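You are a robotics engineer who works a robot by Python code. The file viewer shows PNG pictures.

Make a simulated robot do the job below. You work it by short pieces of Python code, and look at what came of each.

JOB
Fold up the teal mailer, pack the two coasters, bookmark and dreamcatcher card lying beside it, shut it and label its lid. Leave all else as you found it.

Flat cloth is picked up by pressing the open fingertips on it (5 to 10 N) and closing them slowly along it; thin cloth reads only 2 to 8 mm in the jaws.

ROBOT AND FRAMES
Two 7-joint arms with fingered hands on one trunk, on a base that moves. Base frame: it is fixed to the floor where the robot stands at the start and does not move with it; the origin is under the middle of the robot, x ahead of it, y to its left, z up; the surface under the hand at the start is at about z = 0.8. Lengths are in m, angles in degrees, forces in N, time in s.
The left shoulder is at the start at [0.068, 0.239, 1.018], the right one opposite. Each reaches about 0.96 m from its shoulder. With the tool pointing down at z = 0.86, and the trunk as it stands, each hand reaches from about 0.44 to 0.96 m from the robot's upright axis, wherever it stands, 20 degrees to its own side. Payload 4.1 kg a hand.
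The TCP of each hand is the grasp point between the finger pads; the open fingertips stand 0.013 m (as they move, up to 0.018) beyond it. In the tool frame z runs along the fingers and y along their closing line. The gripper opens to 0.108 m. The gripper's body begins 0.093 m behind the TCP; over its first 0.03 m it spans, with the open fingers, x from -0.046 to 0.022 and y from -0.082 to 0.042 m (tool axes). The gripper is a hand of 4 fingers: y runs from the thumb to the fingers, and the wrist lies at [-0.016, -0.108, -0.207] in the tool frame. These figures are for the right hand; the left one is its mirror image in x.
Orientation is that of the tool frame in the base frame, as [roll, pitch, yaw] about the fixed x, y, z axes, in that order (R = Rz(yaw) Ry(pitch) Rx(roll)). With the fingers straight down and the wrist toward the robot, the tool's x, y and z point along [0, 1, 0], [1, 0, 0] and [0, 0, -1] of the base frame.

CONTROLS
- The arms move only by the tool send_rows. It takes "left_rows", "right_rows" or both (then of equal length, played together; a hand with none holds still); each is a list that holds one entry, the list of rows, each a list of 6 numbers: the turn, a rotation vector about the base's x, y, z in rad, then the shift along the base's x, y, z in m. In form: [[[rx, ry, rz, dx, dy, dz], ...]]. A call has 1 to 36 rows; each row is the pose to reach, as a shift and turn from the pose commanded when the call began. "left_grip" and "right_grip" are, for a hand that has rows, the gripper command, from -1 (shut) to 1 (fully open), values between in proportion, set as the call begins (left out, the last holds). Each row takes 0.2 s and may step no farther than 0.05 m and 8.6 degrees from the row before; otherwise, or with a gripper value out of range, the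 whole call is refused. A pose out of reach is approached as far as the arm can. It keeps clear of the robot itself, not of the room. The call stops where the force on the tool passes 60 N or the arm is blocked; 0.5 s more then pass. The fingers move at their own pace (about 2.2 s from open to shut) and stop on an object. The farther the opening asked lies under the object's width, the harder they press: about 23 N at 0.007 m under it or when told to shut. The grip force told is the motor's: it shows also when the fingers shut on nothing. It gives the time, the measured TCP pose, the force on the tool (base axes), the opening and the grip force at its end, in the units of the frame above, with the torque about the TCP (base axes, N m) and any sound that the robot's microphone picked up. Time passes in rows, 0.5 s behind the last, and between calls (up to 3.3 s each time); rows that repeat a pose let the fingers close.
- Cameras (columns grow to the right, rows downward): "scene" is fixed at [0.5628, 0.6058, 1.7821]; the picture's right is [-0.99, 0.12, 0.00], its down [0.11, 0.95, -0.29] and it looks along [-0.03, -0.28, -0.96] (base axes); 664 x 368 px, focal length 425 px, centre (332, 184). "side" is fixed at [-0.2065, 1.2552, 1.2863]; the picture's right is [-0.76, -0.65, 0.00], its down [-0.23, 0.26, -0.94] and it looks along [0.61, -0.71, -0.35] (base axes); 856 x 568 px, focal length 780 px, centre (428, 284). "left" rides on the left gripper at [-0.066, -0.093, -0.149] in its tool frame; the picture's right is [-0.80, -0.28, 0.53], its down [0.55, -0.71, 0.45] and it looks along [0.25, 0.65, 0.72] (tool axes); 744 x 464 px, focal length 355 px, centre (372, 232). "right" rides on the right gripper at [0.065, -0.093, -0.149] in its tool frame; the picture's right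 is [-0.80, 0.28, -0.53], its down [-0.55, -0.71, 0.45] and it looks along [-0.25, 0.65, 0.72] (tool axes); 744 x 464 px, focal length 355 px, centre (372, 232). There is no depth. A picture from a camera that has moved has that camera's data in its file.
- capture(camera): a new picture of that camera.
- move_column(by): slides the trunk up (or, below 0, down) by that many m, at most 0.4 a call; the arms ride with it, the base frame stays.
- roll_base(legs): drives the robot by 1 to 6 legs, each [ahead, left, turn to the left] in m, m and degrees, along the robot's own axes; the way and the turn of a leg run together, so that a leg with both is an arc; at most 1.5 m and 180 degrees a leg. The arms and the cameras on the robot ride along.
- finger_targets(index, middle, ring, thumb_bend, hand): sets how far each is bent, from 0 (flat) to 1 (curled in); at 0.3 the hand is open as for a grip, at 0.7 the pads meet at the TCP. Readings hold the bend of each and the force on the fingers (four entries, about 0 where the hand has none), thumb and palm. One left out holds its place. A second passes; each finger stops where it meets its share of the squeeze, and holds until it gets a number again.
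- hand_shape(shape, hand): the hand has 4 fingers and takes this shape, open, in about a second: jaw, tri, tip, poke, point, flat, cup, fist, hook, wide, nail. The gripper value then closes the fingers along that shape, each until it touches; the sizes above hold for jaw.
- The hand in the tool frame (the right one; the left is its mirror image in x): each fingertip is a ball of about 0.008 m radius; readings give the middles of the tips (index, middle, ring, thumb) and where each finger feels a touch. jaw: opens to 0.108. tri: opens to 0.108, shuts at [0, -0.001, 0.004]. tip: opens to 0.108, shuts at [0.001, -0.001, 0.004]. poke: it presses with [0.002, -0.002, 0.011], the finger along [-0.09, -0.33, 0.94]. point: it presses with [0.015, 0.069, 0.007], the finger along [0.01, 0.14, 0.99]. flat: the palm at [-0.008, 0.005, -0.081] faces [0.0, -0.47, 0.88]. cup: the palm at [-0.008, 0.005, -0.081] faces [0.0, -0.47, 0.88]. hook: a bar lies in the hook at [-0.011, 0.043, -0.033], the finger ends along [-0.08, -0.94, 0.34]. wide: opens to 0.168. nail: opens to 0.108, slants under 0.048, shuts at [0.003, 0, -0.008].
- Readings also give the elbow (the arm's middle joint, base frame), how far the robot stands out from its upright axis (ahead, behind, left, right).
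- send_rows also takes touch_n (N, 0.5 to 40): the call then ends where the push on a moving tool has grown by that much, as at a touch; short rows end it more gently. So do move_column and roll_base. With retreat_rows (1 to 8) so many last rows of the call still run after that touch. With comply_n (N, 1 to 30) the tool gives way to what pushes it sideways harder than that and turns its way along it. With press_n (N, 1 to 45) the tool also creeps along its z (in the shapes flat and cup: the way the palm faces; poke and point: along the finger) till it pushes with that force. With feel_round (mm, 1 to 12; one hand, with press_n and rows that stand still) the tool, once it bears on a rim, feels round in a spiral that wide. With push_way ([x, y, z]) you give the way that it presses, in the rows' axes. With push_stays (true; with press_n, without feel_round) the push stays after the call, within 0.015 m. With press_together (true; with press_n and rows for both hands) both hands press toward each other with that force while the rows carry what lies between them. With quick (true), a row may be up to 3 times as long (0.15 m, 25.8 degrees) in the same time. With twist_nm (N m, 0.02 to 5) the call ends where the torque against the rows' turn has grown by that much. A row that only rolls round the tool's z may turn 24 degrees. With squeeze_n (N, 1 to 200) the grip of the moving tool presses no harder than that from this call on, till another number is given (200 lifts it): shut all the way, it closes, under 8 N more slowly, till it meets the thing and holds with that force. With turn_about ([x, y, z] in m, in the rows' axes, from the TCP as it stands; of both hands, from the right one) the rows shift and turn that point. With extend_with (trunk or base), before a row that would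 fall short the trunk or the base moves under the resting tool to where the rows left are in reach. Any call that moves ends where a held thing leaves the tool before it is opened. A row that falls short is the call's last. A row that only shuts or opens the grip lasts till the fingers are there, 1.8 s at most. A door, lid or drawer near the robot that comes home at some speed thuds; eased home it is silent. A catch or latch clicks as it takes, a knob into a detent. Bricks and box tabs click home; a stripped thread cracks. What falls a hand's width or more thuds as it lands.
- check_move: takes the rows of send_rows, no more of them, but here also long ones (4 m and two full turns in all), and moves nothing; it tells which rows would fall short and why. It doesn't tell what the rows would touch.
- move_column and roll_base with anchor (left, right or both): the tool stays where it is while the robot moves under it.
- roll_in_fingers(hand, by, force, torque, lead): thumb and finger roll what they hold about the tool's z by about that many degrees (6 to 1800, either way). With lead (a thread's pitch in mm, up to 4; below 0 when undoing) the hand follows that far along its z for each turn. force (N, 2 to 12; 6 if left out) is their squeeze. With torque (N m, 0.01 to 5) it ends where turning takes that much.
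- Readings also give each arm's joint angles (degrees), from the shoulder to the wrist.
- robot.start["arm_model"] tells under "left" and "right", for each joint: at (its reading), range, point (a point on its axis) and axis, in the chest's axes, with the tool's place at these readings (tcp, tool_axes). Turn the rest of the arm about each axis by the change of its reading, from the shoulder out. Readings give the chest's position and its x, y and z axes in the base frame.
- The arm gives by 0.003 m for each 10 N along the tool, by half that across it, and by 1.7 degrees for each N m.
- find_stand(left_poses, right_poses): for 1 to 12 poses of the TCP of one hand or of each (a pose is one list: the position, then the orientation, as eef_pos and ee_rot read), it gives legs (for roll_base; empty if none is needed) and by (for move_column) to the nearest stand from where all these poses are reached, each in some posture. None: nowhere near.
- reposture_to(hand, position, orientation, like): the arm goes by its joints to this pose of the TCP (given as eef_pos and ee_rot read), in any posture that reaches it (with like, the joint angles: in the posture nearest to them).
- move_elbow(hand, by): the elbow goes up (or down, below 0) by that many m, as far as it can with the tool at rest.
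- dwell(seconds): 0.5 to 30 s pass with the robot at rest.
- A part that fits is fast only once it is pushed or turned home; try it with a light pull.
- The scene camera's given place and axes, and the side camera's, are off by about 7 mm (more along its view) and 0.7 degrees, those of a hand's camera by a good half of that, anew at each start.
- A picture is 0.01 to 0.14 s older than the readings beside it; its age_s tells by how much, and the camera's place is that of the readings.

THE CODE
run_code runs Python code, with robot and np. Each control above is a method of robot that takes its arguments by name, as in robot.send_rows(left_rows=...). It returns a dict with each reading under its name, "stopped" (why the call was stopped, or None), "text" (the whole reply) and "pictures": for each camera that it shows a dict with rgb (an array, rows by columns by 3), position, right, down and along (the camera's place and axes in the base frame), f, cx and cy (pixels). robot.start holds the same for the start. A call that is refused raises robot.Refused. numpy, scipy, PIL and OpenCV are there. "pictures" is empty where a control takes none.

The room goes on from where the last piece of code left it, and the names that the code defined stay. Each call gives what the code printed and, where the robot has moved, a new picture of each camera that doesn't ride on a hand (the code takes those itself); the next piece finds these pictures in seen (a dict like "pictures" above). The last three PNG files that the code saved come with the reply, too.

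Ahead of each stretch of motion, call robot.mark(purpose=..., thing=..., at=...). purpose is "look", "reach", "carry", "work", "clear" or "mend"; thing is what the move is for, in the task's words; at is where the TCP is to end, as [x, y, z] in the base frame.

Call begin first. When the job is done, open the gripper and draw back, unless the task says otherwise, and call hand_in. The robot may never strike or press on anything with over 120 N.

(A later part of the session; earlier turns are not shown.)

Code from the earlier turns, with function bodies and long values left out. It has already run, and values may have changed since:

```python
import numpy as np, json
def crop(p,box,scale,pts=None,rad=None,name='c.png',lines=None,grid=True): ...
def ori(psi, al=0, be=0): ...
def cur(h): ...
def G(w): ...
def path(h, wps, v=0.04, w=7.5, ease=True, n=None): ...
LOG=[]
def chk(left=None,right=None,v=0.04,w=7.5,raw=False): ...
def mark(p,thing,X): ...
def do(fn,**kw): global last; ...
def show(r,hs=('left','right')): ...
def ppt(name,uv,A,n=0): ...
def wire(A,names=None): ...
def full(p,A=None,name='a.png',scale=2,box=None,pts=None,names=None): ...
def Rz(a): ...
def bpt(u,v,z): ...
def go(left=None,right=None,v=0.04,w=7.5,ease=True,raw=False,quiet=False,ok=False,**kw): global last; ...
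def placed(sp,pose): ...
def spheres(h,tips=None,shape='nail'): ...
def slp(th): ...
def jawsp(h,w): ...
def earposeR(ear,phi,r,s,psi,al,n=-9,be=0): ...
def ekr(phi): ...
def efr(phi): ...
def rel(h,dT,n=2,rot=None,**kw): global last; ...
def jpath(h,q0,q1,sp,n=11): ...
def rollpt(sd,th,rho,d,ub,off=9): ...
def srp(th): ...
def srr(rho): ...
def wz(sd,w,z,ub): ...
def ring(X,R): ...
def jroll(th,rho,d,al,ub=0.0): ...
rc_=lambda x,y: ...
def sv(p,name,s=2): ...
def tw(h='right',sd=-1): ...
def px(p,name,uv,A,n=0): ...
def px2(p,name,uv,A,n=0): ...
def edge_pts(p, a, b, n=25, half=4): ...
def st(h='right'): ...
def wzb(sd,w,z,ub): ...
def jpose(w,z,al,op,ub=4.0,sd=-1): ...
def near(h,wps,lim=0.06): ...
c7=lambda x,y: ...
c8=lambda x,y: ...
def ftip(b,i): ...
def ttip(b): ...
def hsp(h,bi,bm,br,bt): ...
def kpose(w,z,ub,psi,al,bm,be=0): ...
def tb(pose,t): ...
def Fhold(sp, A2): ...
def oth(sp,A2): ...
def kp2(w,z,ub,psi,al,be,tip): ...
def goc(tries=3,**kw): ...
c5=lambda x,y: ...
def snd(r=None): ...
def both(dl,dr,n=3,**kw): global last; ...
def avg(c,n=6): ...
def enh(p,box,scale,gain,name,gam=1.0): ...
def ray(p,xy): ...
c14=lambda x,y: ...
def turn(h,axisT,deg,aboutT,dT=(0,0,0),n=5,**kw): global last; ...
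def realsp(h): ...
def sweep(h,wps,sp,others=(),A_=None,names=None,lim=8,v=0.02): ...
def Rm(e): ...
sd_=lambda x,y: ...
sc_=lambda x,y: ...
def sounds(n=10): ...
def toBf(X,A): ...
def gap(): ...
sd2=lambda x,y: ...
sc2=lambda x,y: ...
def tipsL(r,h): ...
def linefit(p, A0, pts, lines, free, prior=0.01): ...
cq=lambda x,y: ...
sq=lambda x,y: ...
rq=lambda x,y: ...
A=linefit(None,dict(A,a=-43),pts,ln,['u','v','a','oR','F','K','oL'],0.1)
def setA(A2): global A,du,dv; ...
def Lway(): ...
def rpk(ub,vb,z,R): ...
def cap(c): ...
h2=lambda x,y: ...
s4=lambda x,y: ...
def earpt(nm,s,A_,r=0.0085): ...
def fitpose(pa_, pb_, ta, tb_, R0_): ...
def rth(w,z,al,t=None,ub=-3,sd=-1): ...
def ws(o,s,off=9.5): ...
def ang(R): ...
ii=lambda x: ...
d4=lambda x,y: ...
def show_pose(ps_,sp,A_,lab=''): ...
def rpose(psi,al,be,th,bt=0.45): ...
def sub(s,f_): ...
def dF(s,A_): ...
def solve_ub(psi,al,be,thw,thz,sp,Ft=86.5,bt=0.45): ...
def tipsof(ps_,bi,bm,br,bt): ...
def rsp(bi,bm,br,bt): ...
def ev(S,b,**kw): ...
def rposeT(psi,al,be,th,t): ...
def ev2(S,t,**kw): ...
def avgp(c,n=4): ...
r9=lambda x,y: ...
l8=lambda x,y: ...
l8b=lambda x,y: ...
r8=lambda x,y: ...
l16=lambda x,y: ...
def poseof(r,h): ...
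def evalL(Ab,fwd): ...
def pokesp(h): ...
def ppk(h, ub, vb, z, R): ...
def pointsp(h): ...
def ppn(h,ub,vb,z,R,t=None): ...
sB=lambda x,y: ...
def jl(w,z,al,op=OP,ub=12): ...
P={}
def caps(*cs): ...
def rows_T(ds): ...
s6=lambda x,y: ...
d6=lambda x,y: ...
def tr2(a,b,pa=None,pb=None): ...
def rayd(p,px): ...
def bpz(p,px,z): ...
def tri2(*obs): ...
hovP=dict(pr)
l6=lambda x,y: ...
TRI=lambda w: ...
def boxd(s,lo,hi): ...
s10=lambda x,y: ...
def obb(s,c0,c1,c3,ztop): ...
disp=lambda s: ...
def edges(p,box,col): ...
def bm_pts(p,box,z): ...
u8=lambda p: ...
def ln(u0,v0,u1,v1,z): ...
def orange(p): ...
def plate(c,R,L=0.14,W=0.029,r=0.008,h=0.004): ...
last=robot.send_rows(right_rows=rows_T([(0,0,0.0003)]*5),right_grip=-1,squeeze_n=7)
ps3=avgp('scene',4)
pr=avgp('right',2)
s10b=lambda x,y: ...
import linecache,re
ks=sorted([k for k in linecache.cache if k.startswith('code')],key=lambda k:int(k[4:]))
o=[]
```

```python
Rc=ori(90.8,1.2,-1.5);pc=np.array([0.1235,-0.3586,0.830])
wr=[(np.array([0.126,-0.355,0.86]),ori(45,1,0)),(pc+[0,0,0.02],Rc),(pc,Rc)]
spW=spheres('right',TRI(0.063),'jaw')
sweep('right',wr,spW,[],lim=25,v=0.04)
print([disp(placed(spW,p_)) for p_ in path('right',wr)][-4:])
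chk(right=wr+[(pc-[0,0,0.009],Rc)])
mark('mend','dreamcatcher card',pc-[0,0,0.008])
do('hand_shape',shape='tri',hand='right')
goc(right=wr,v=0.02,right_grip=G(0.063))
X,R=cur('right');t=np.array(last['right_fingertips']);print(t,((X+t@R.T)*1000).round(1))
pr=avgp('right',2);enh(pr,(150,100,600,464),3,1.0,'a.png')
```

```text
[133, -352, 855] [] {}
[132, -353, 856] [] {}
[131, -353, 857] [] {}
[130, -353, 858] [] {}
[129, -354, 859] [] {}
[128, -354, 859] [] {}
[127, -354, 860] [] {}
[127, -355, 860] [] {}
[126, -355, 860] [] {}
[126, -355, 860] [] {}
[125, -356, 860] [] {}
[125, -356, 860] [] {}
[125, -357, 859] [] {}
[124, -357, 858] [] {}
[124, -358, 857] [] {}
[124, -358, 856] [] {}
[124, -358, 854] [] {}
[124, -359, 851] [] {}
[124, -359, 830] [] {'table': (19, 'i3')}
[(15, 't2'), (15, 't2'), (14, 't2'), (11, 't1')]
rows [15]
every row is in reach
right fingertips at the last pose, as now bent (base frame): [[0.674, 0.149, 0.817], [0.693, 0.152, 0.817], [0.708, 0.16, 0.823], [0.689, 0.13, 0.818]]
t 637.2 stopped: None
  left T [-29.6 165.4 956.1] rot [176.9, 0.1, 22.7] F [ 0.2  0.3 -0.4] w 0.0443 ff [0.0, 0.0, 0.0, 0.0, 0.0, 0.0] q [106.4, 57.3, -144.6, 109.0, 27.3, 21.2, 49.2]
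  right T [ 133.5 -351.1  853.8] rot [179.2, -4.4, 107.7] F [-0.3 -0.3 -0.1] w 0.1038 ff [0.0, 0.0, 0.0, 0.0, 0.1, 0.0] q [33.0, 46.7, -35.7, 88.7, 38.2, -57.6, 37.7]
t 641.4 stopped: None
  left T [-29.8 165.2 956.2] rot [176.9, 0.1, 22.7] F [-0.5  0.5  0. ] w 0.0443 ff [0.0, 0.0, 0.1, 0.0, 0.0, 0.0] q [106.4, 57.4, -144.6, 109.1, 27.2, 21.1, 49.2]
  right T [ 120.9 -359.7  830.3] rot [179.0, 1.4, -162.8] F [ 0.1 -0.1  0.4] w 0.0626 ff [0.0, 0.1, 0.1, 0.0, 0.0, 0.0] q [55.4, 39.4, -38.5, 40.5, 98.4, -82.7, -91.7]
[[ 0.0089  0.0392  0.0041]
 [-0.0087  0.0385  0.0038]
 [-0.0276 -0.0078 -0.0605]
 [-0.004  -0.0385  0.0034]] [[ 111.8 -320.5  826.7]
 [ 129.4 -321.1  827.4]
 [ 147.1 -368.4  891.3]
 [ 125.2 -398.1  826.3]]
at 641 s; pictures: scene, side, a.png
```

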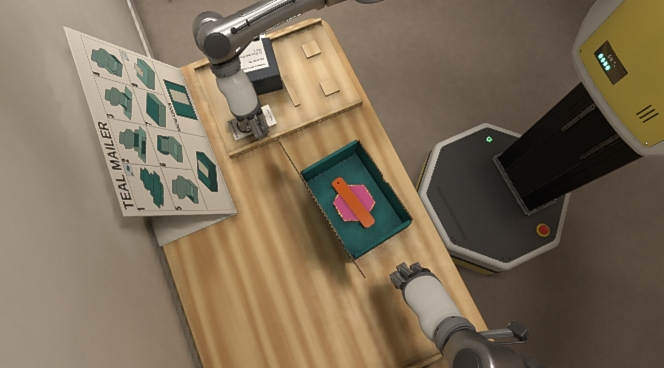

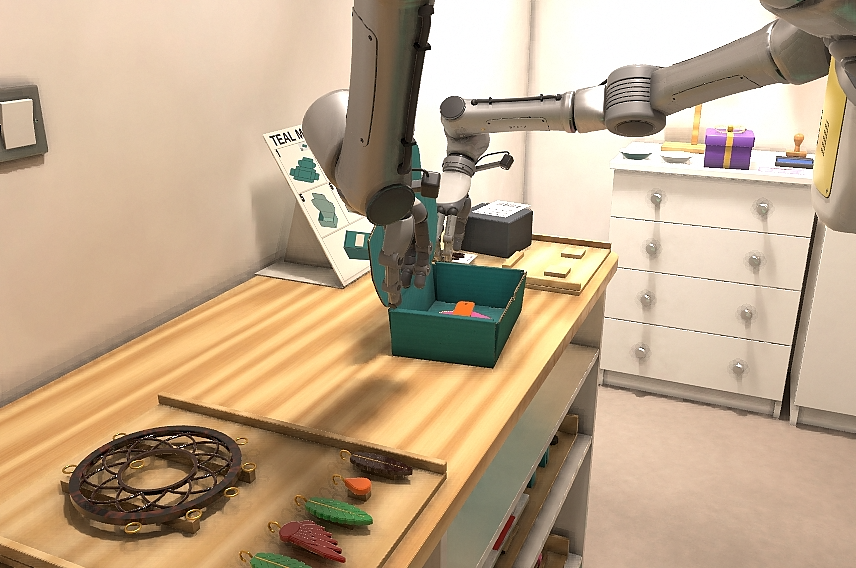

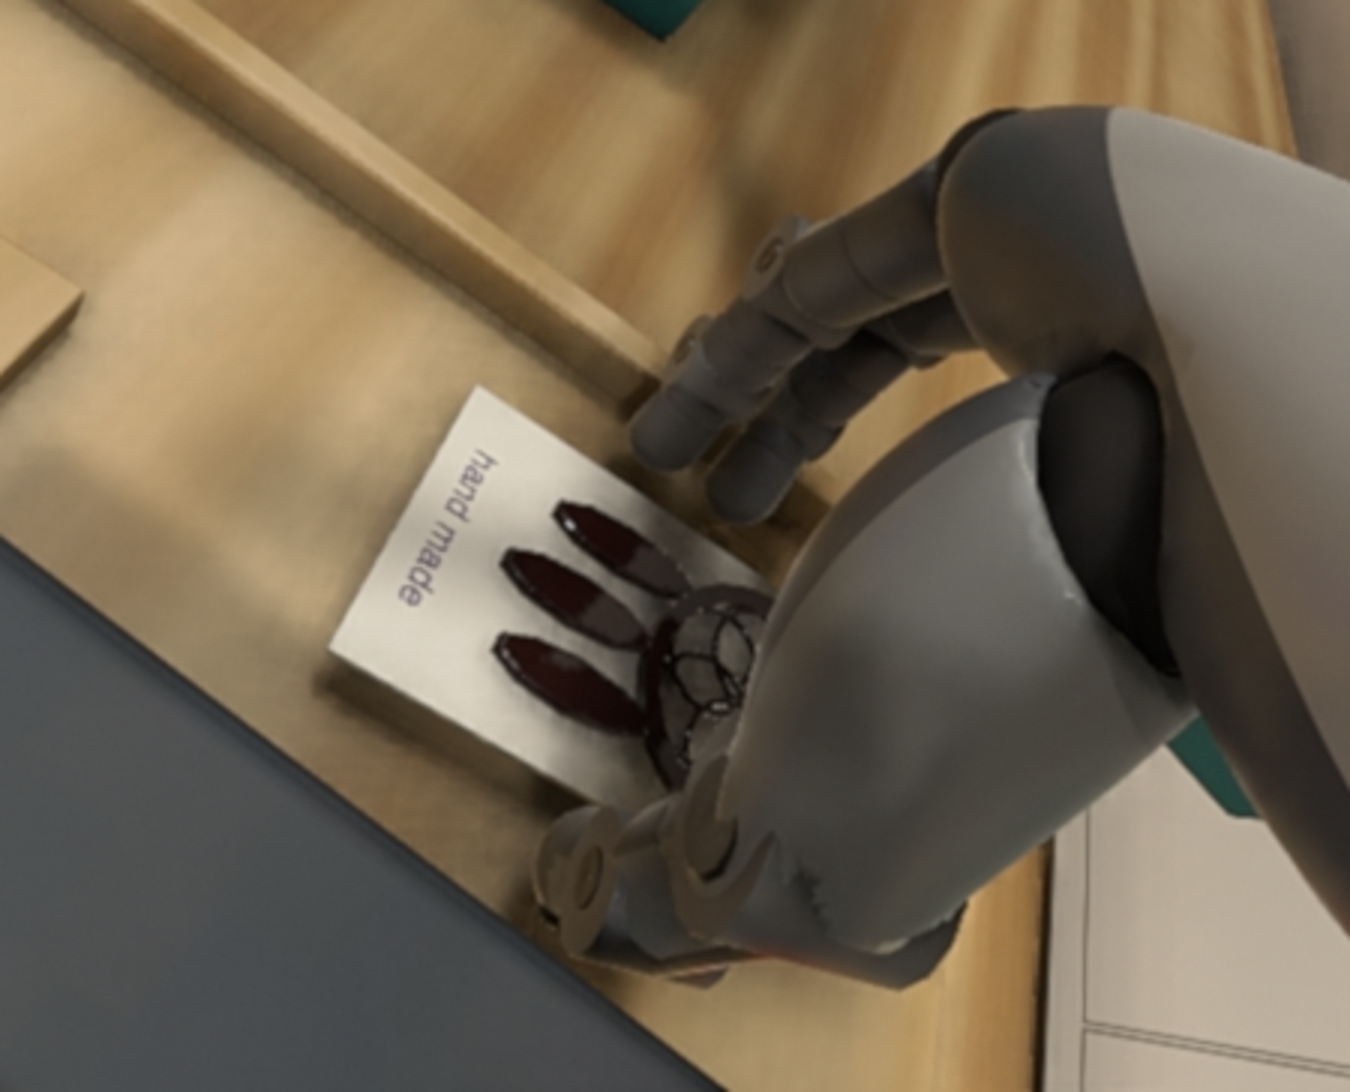

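```python
rel('right',(0.002,0.0005,-0.013),n=4,touch_n=1.5)
X,R=cur('right');t=np.array(last['right_fingertips']);print(((X+t@R.T)*1000).round(1))
last=robot.send_rows(right_rows=rows_T([(0,0,0)]*4),right_grip=-1,squeeze_n=4);LOG.append(last);show(last,('right',))
X,R=cur('right');t=np.array(last['right_fingertips']);print(t,((X+t@R.T)*1000).round(1))
pr=avgp('right',2);enh(pr,(150,100,600,464),3,1.0,'a.png')
```

```text
t 642.8 stopped: stopped in row 4 (right hand): the force on the tool changed by as much as was asked; the commanded pose now lies on the row's line, as far along as the tool got
  left T [-29.6 165.2 956. ] rot [176.9, 0.0, 22.7] F [ 1.  -0.1  0.7] w 0.0443 ff [0.0, 0.0, 0.0, 0.0, 0.0, 0.0] q [106.4, 57.4, -144.6, 109.1, 27.2, 21.1, 49.2]
  right T [ 124.  -359.3  822.4] rot [178.8, 1.4, -162.6] F [-0.7 -0.8  1.1] w 0.0628 ff [0.0, 1.1, 0.1, 0.0, 0.0, 0.1] q [56.3, 37.9, -38.3, 36.7, 98.0, -82.9, -94.1]
     touch T [None, [132.4, -306.2, 822.1], None, None]
[[ 114.8 -320.1  818.9]
 [ 132.8 -321.   819.7]
 [ 150.2 -368.1  883.4]
 [ 128.4 -399.   818.9]]
t 644.4 stopped: None
  right T [ 124.4 -359.1  822.4] rot [178.9, 1.3, -162.6] F [ 0.3  0.2 -1.3] w 0.0527 ff [1.9, 2.0, 0.0, 0.1, 4.0, 0.1] q [56.4, 37.8, -38.3, 36.4, 97.9, -82.9, -94.2]
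     touch T [[114.4, -332.3, 818.1], [133.6, -331.3, 819.2], None, [127.7, -388.4, 818.1]]
[[ 0.0089  0.0326  0.004 ]
 [-0.0092  0.0322  0.0044]
 [-0.0269 -0.0067 -0.0671]
 [-0.0029 -0.0362  0.0028]] [[ 115.3 -326.5  818.8]
 [ 133.4 -326.8  818.8]
 [ 149.9 -366.9  890. ]
 [ 127.7 -395.2  819. ]]
at 644 s; pictures: scene, side, a.png
```

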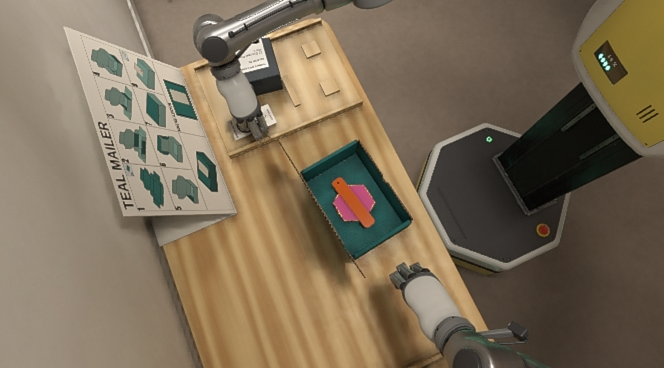

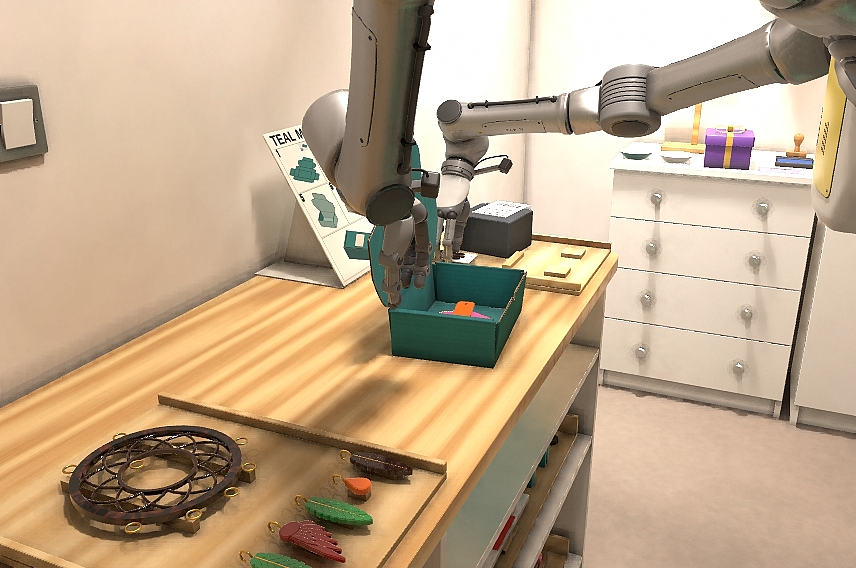

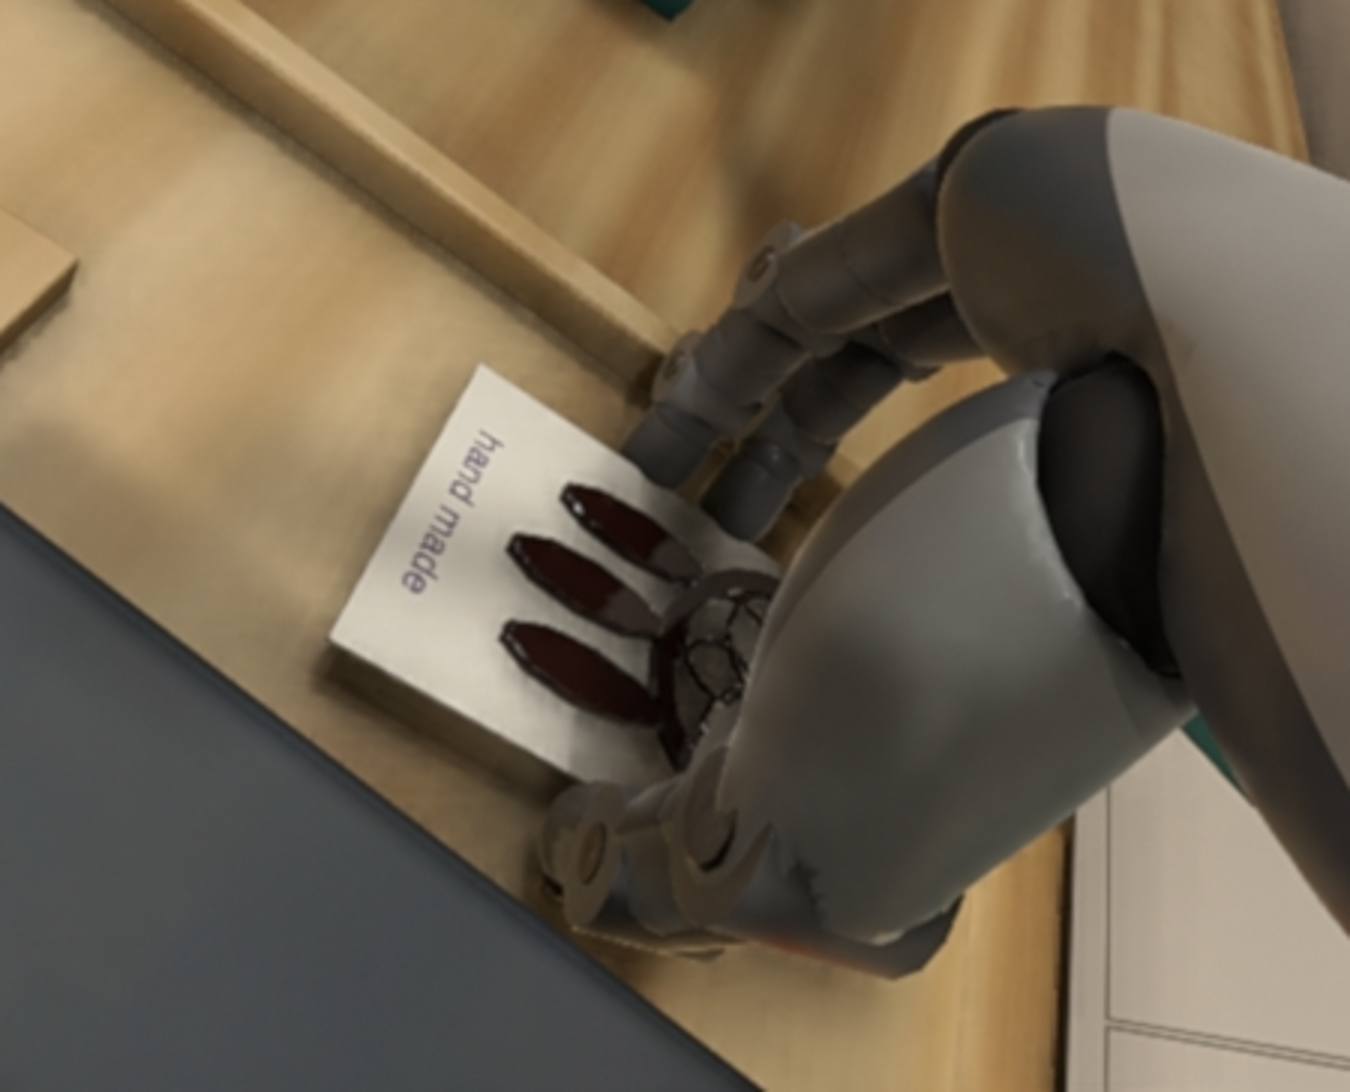

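```python
mark('carry','dreamcatcher card',bpt(0,0,0.83))
last=robot.send_rows(right_rows=rows_T([(0,0,0.003),(0,0,0.009),(-0.001,0,0.017),(-0.003,0,0.025)]));LOG.append(last);show(last,('right',))
X,R=cur('right');t=np.array(last['right_fingertips']);print(t,((X+t@R.T)*1000).round(1))
pr=avgp('right',2);enh(pr,(150,100,600,464),3,1.0,'a.png')
```

```text
t 645.6 stopped: None
  right T [ 119.3 -359.1  847.6] rot [179.0, 1.4, -162.6] F [ 0.2 -0.2  0.4] w 0.0527 ff [2.0, 2.0, 0.0, 0.0, 3.9, 0.0] q [54.1, 41.9, -37.6, 46.7, 98.5, -83.3, -87.8]
     touch T [[109.5, -332.5, 843.4], [128.0, -331.9, 844.2], None, [122.9, -387.7, 844.4]]
[[ 0.0089  0.0326  0.004 ]
 [-0.0092  0.0322  0.0044]
 [-0.0269 -0.0067 -0.0671]
 [-0.0029 -0.0362  0.0028]] [[ 110.2 -326.6  844. ]
 [ 128.3 -326.8  844. ]
 [ 144.6 -366.8  915.2]
 [ 122.6 -395.3  844.2]]
at 646 s; pictures: scene, side, a.png
```

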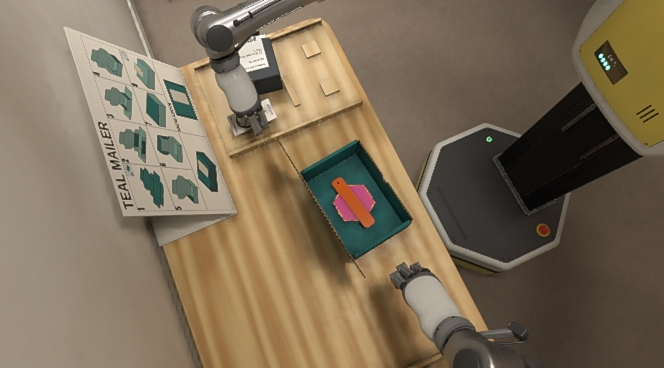

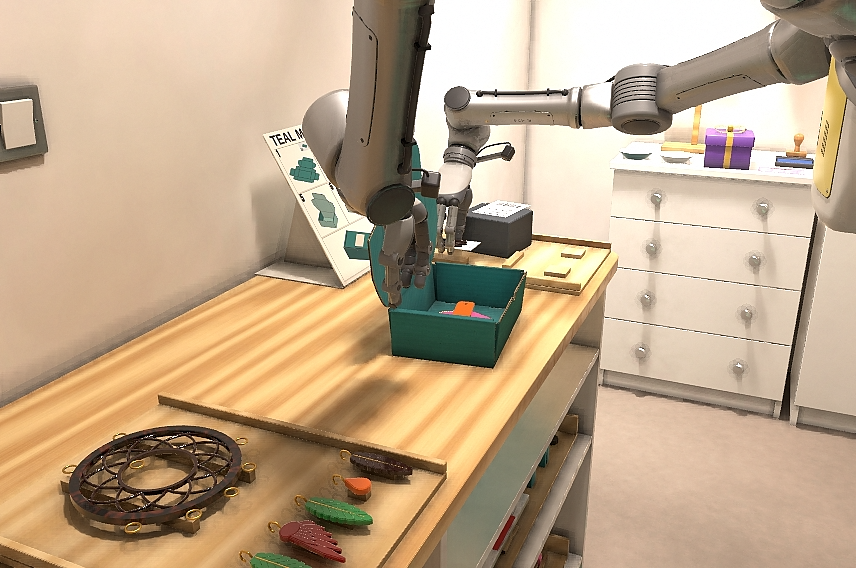

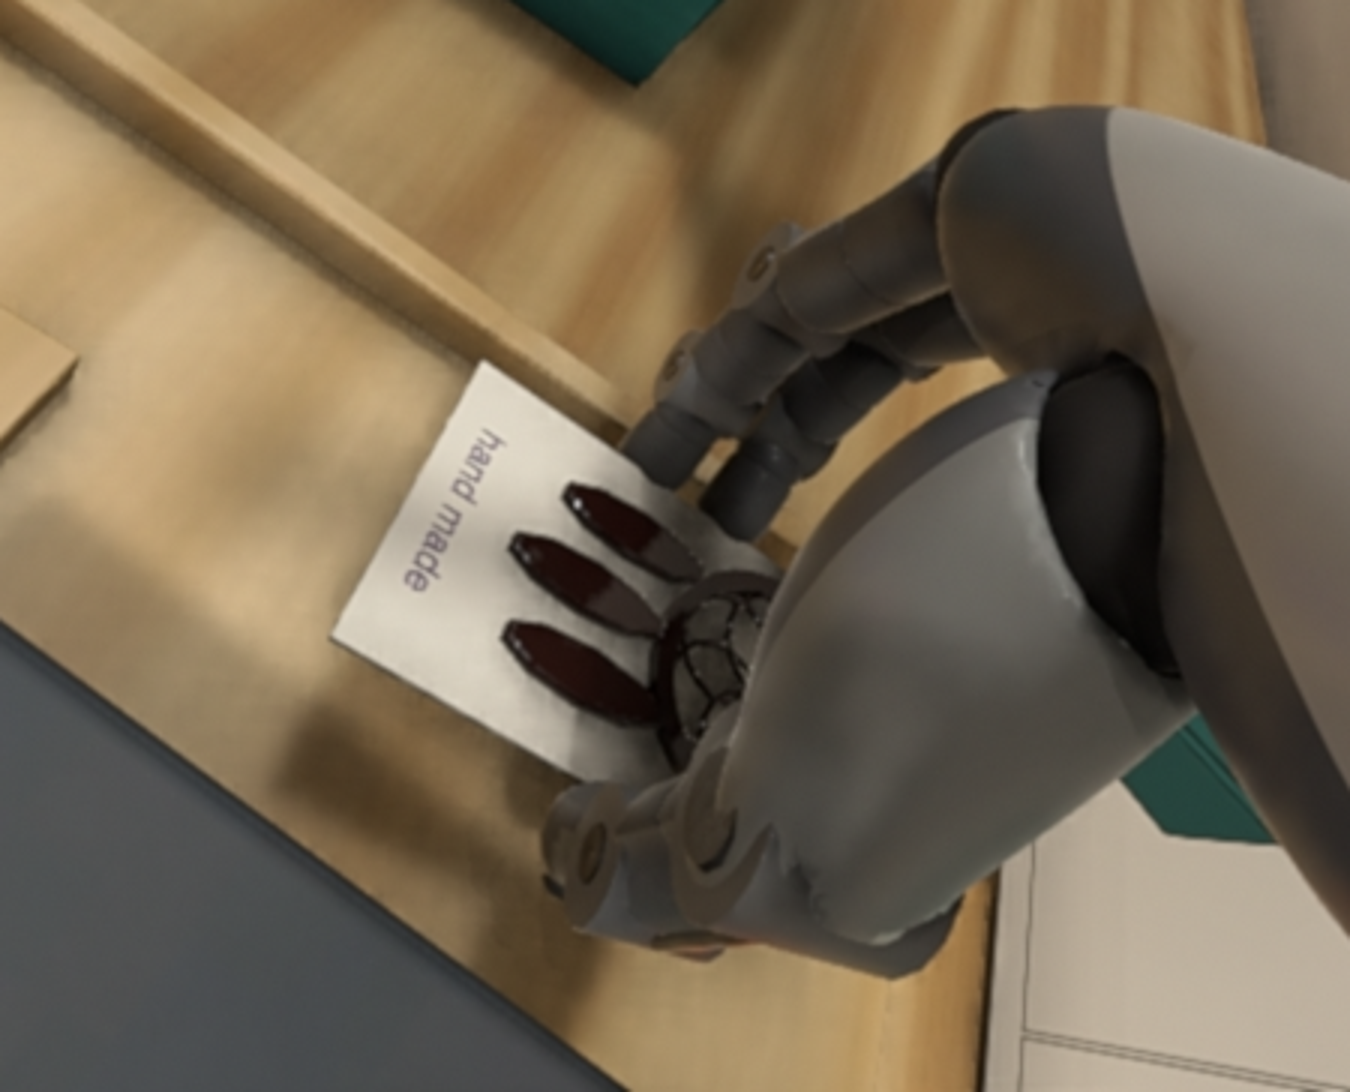

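```python
X,R=cur('right');t=np.array(last['right_fingertips'])
Cc=np.array([-0.008,-0.0018,0.0035])
to=t.copy();to[:2,1]+=0.005;to[3,1]-=0.005
spC=spheres('right',to,'jaw')
ex=np.array([[x,y,0.0035] for x in np.linspace(-0.058,0.048,7) for y in (-0.028,0.025)])
spC=(np.vstack([spC[0],ex]),np.r_[spC[1],[0.002]*len(ex)],list(spC[2])+['card']*len(ex))
Rp=Rz(A['a']+22-90.6)@R;pp_=bpt(0.004,0,0.836)-Rp@Cc
wr=[(X+[-0.012,0.002,0.03],Rz(-4)@R),(X+[-0.07,0.015,0.055],Rz(-18)@R),(np.array([-0.01,-0.27,0.912]),Rz(-40)@R),(np.array([-0.025,-0.15,0.913]),Rz(-56)@R),(pp_+[-0.002,-0.006,0.055],Rp),(pp_+[0,0,0.028],Rp),(pp_,Rp)]
sweep('right',wr,spC,[realsp('left')],lim=22,v=0.04)
print([disp(placed(spC,p_))[0] for p_ in path('right',wr)])
chk(right=wr)
```

```text
[104, -357, 880] [431] {}
[84, -353, 892] [423] {}
[62, -348, 900] [414] {}
[44, -342, 904] [405] {}
[28, -331, 907] [392] {}
[13, -315, 909] [377] {}
[1, -296, 911] [358] {}
[-9, -274, 912] [337] {}
[-15, -246, 912] [312] {}
[-21, -209, 913] [276] {}
[-25, -168, 913] [237] {}
[-24, -127, 912] [198] {}
[-17, -84, 903] [160] {}
[-12, -65, 880] [145] {}
[-12, -64, 839] [151] {'K': (20, 'm2'), 'lid': (20, 'm1')}
[15, 23, 31, 45, 63, 85, 115, 153, 192, 231, 271, 290, 292, 292]
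rows [14]
every row is in reach
right fingertips at the last pose, as now bent (base frame): [[0.488, 0.418, 0.836], [0.502, 0.405, 0.837], [0.485, 0.364, 0.907], [0.45, 0.359, 0.836]]
at 646 s; pictures: scene, side
```

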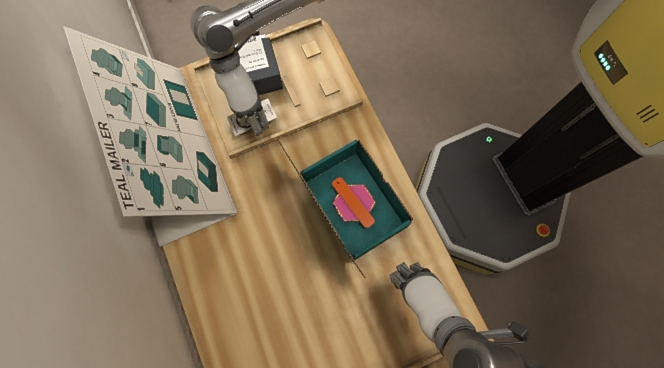

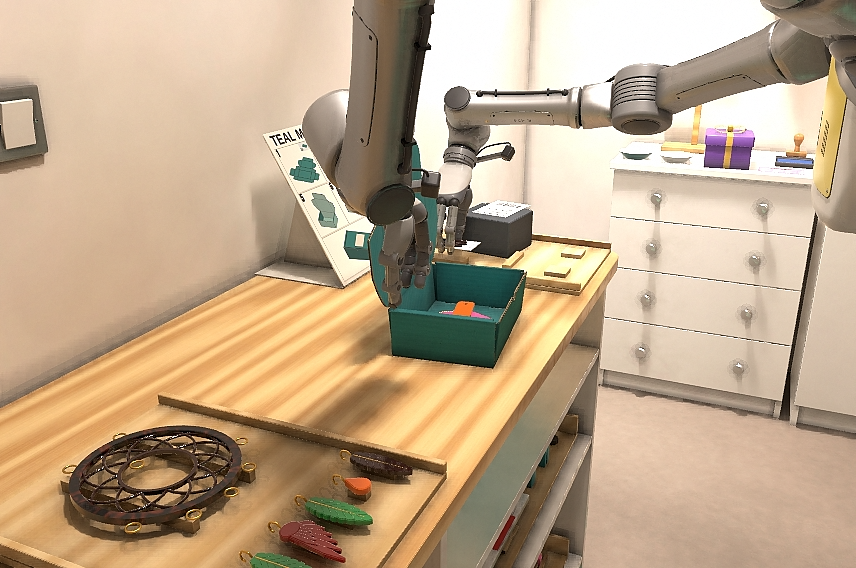

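```python
mark('carry','dreamcatcher card',pp_-[0,0,0.009])
go(right=wr,v=0.03,w=6)
rel('right',(0,0,-0.014),n=4,touch_n=1.5)
caps('right','left');sv(P['right'],'a.png');sv(P['left'],'b.png')
```

```text
t 650.3 stopped: None
  left T [-29.5 167.7 956.1] rot [176.8, 0.1, 22.7] F [-0.8 -0.4 -0.5] w 0.0443 ff [0.1, 0.0, 0.0, 0.0, 0.0, 0.0] q [106.1, 57.2, -144.4, 108.9, 27.3, 21.1, 49.1]
  right T [-11.6 -64.1 840.7] rot [178.9, 1.6, 136.8] F [ 0.3  0.  -0.6] w 0.0526 ff [1.8, 1.9, 0.0, 0.1, 3.8, 0.0] q [30.5, 30.5, -52.1, 112.4, 19.5, -71.9, 37.7]
     touch T [[7.0, -42.2, 837.0], [16.6, -59.0, 837.2], None, [-35.5, -80.9, 837.2]]
t 651.6 stopped: stopped in row 4 (right hand): the force on the tool changed by as much as was asked; the commanded pose now lies on the row's line, as far along as the tool got
  left T [-29.5 167.7 956. ] rot [176.8, 0.1, 22.7] F [-0.6  0.1 -0.5] w 0.0443 ff [0.1, 0.1, 0.0, 0.0, 0.1, 0.1] q [106.1, 57.2, -144.4, 108.9, 27.3, 21.2, 49.1]
  right T [-11.1 -63.6 832.1] rot [179.1, 1.4, 136.6] F [-1.2 -0.1  0. ] w 0.0527 ff [1.9, 2.0, 0.1, 0.0, 4.4, 0.0] q [30.0, 30.2, -52.3, 111.4, 18.9, -70.9, 37.5]
     touch T [[7.4, -41.6, 828.9], [16.5, -57.5, 829.7], None, [-35.7, -81.6, 827.7]]
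at 652 s; pictures: scene, side, a.png, b.png
```

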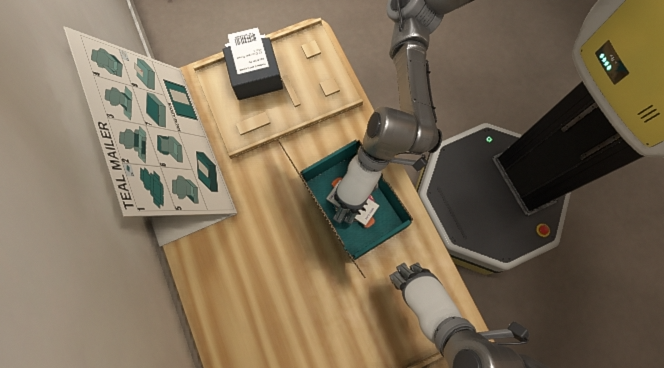

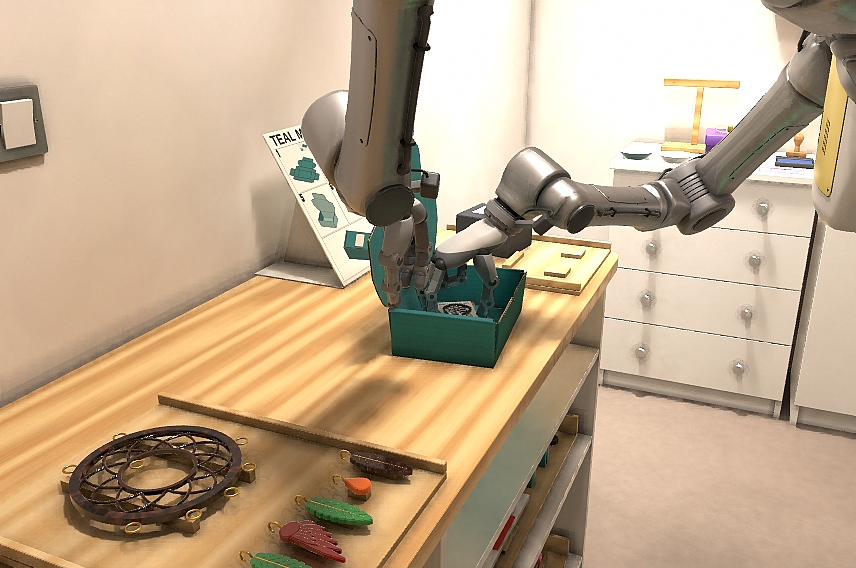

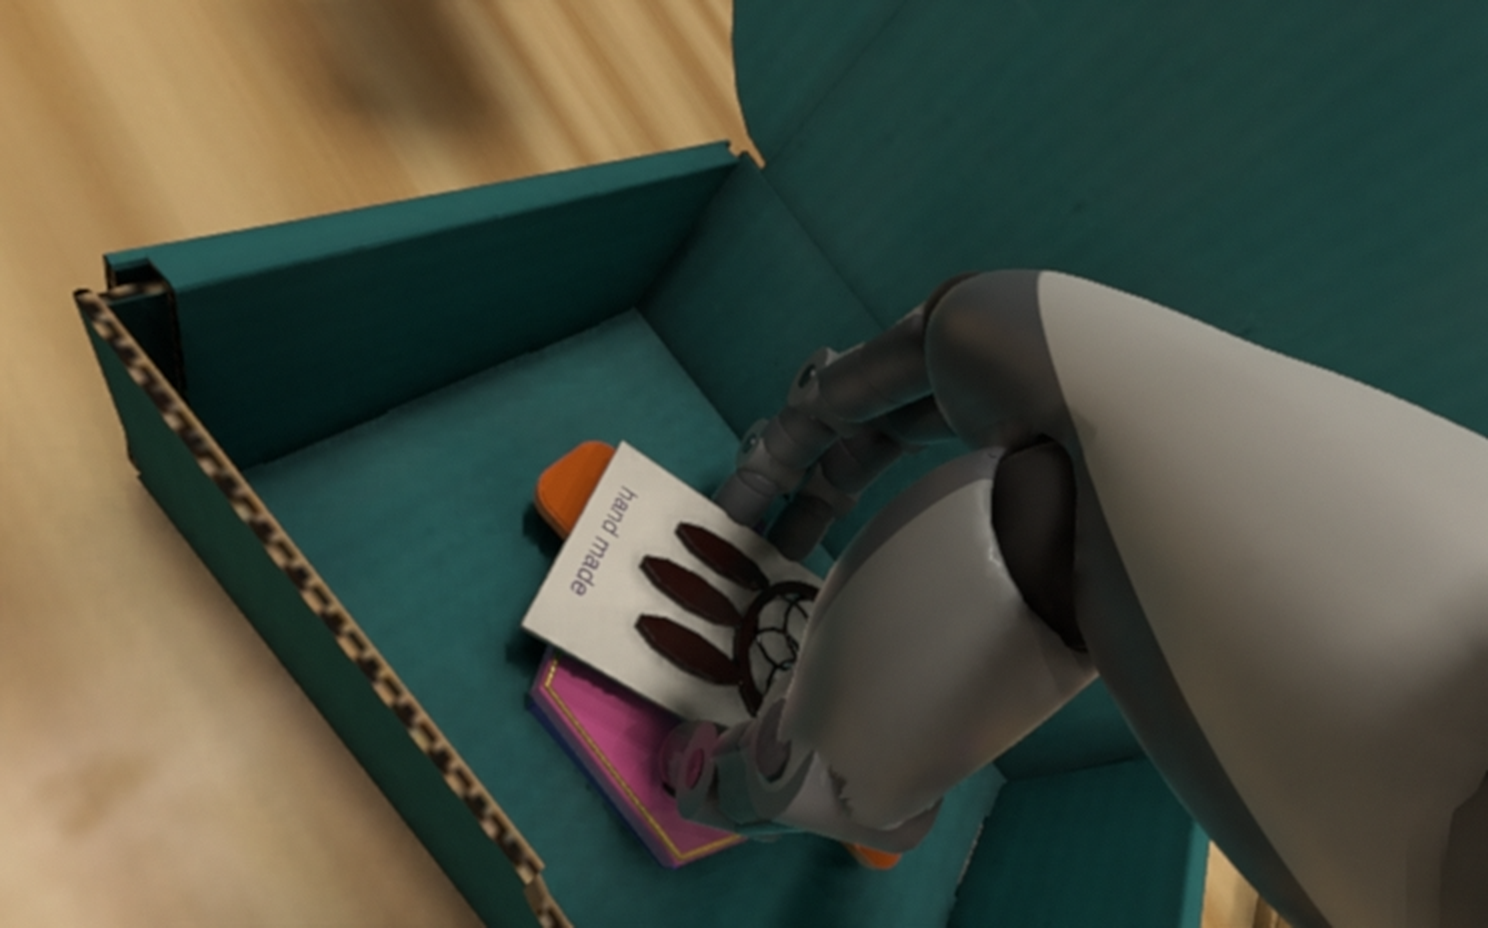

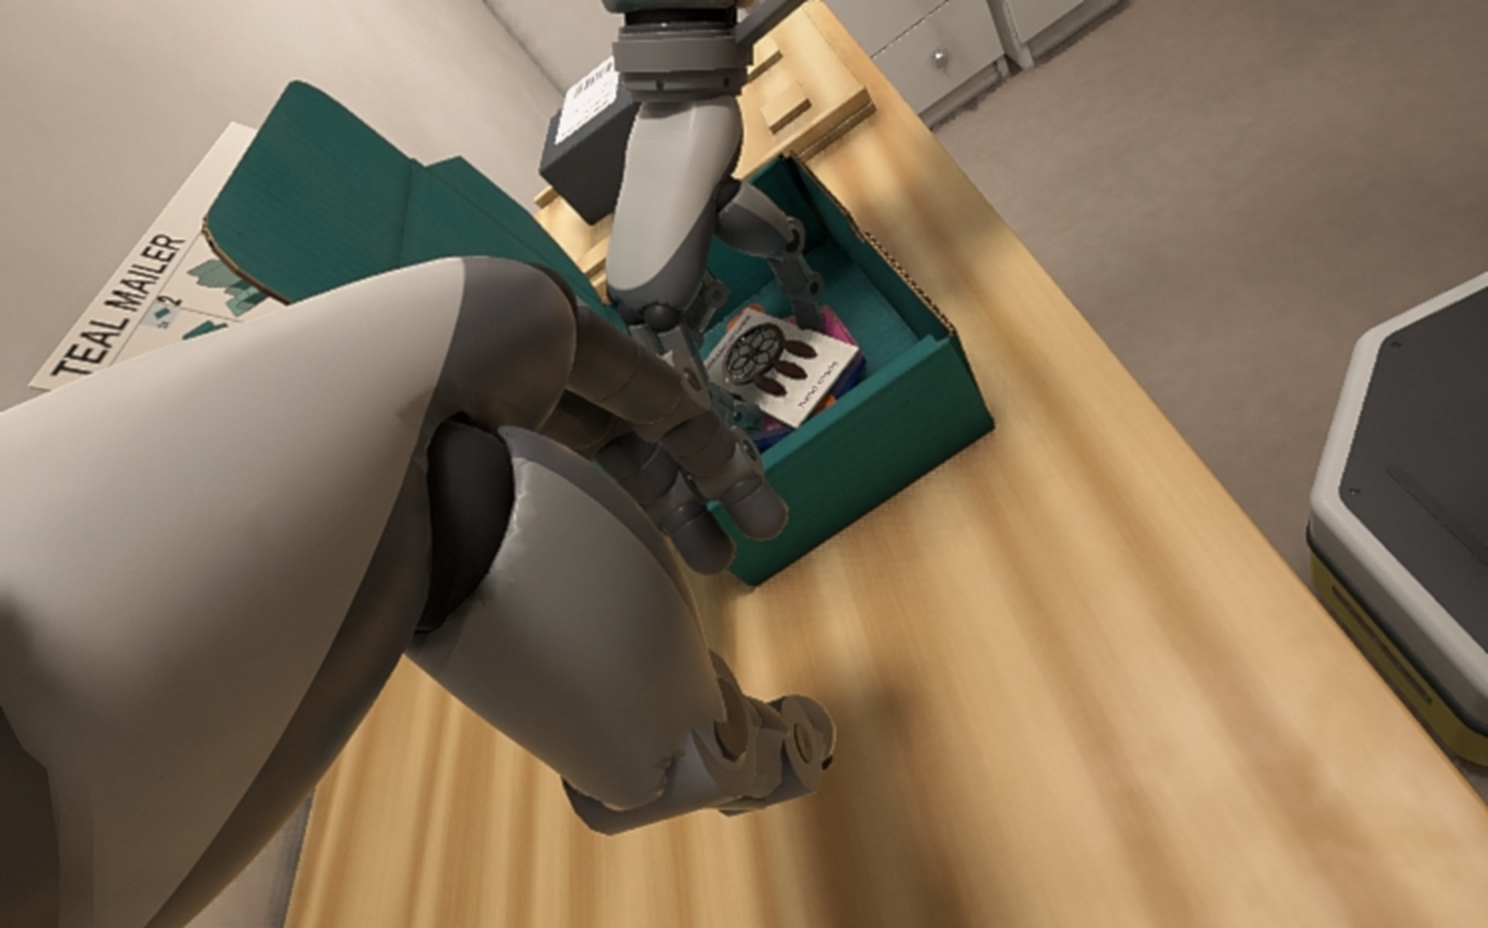

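```python
pl=avgp('left',2);ps3=avgp('scene',4);pd_=avgp('side',3);pr=avgp('right',2)
A.setdefault('tuck',0)
nm=['lid','tuck','dL','dR','K','F']
full(u8(pl),A,'a.png',2,names=nm)
crop(u8(ps3),(265,125,425,290),6,None,None,'b.png',wire(A,nm))
crop(u8(pd_),(340,120,540,380),4,None,None,'c.png',wire(A,nm))
print([(ppt('tuck',(x,0),A)*1000).round(1) for x in (287,349)],(ppt('lid',(142.5,0),A)*1000).round(1))
```

```text
[array([  77.9,  -60.2, 1013.2]), array([  82.1,  -59.7, 1075. ])] [ 68.4 -61.5 869. ]
at 652 s; pictures: a.png, b.png, c.png
```

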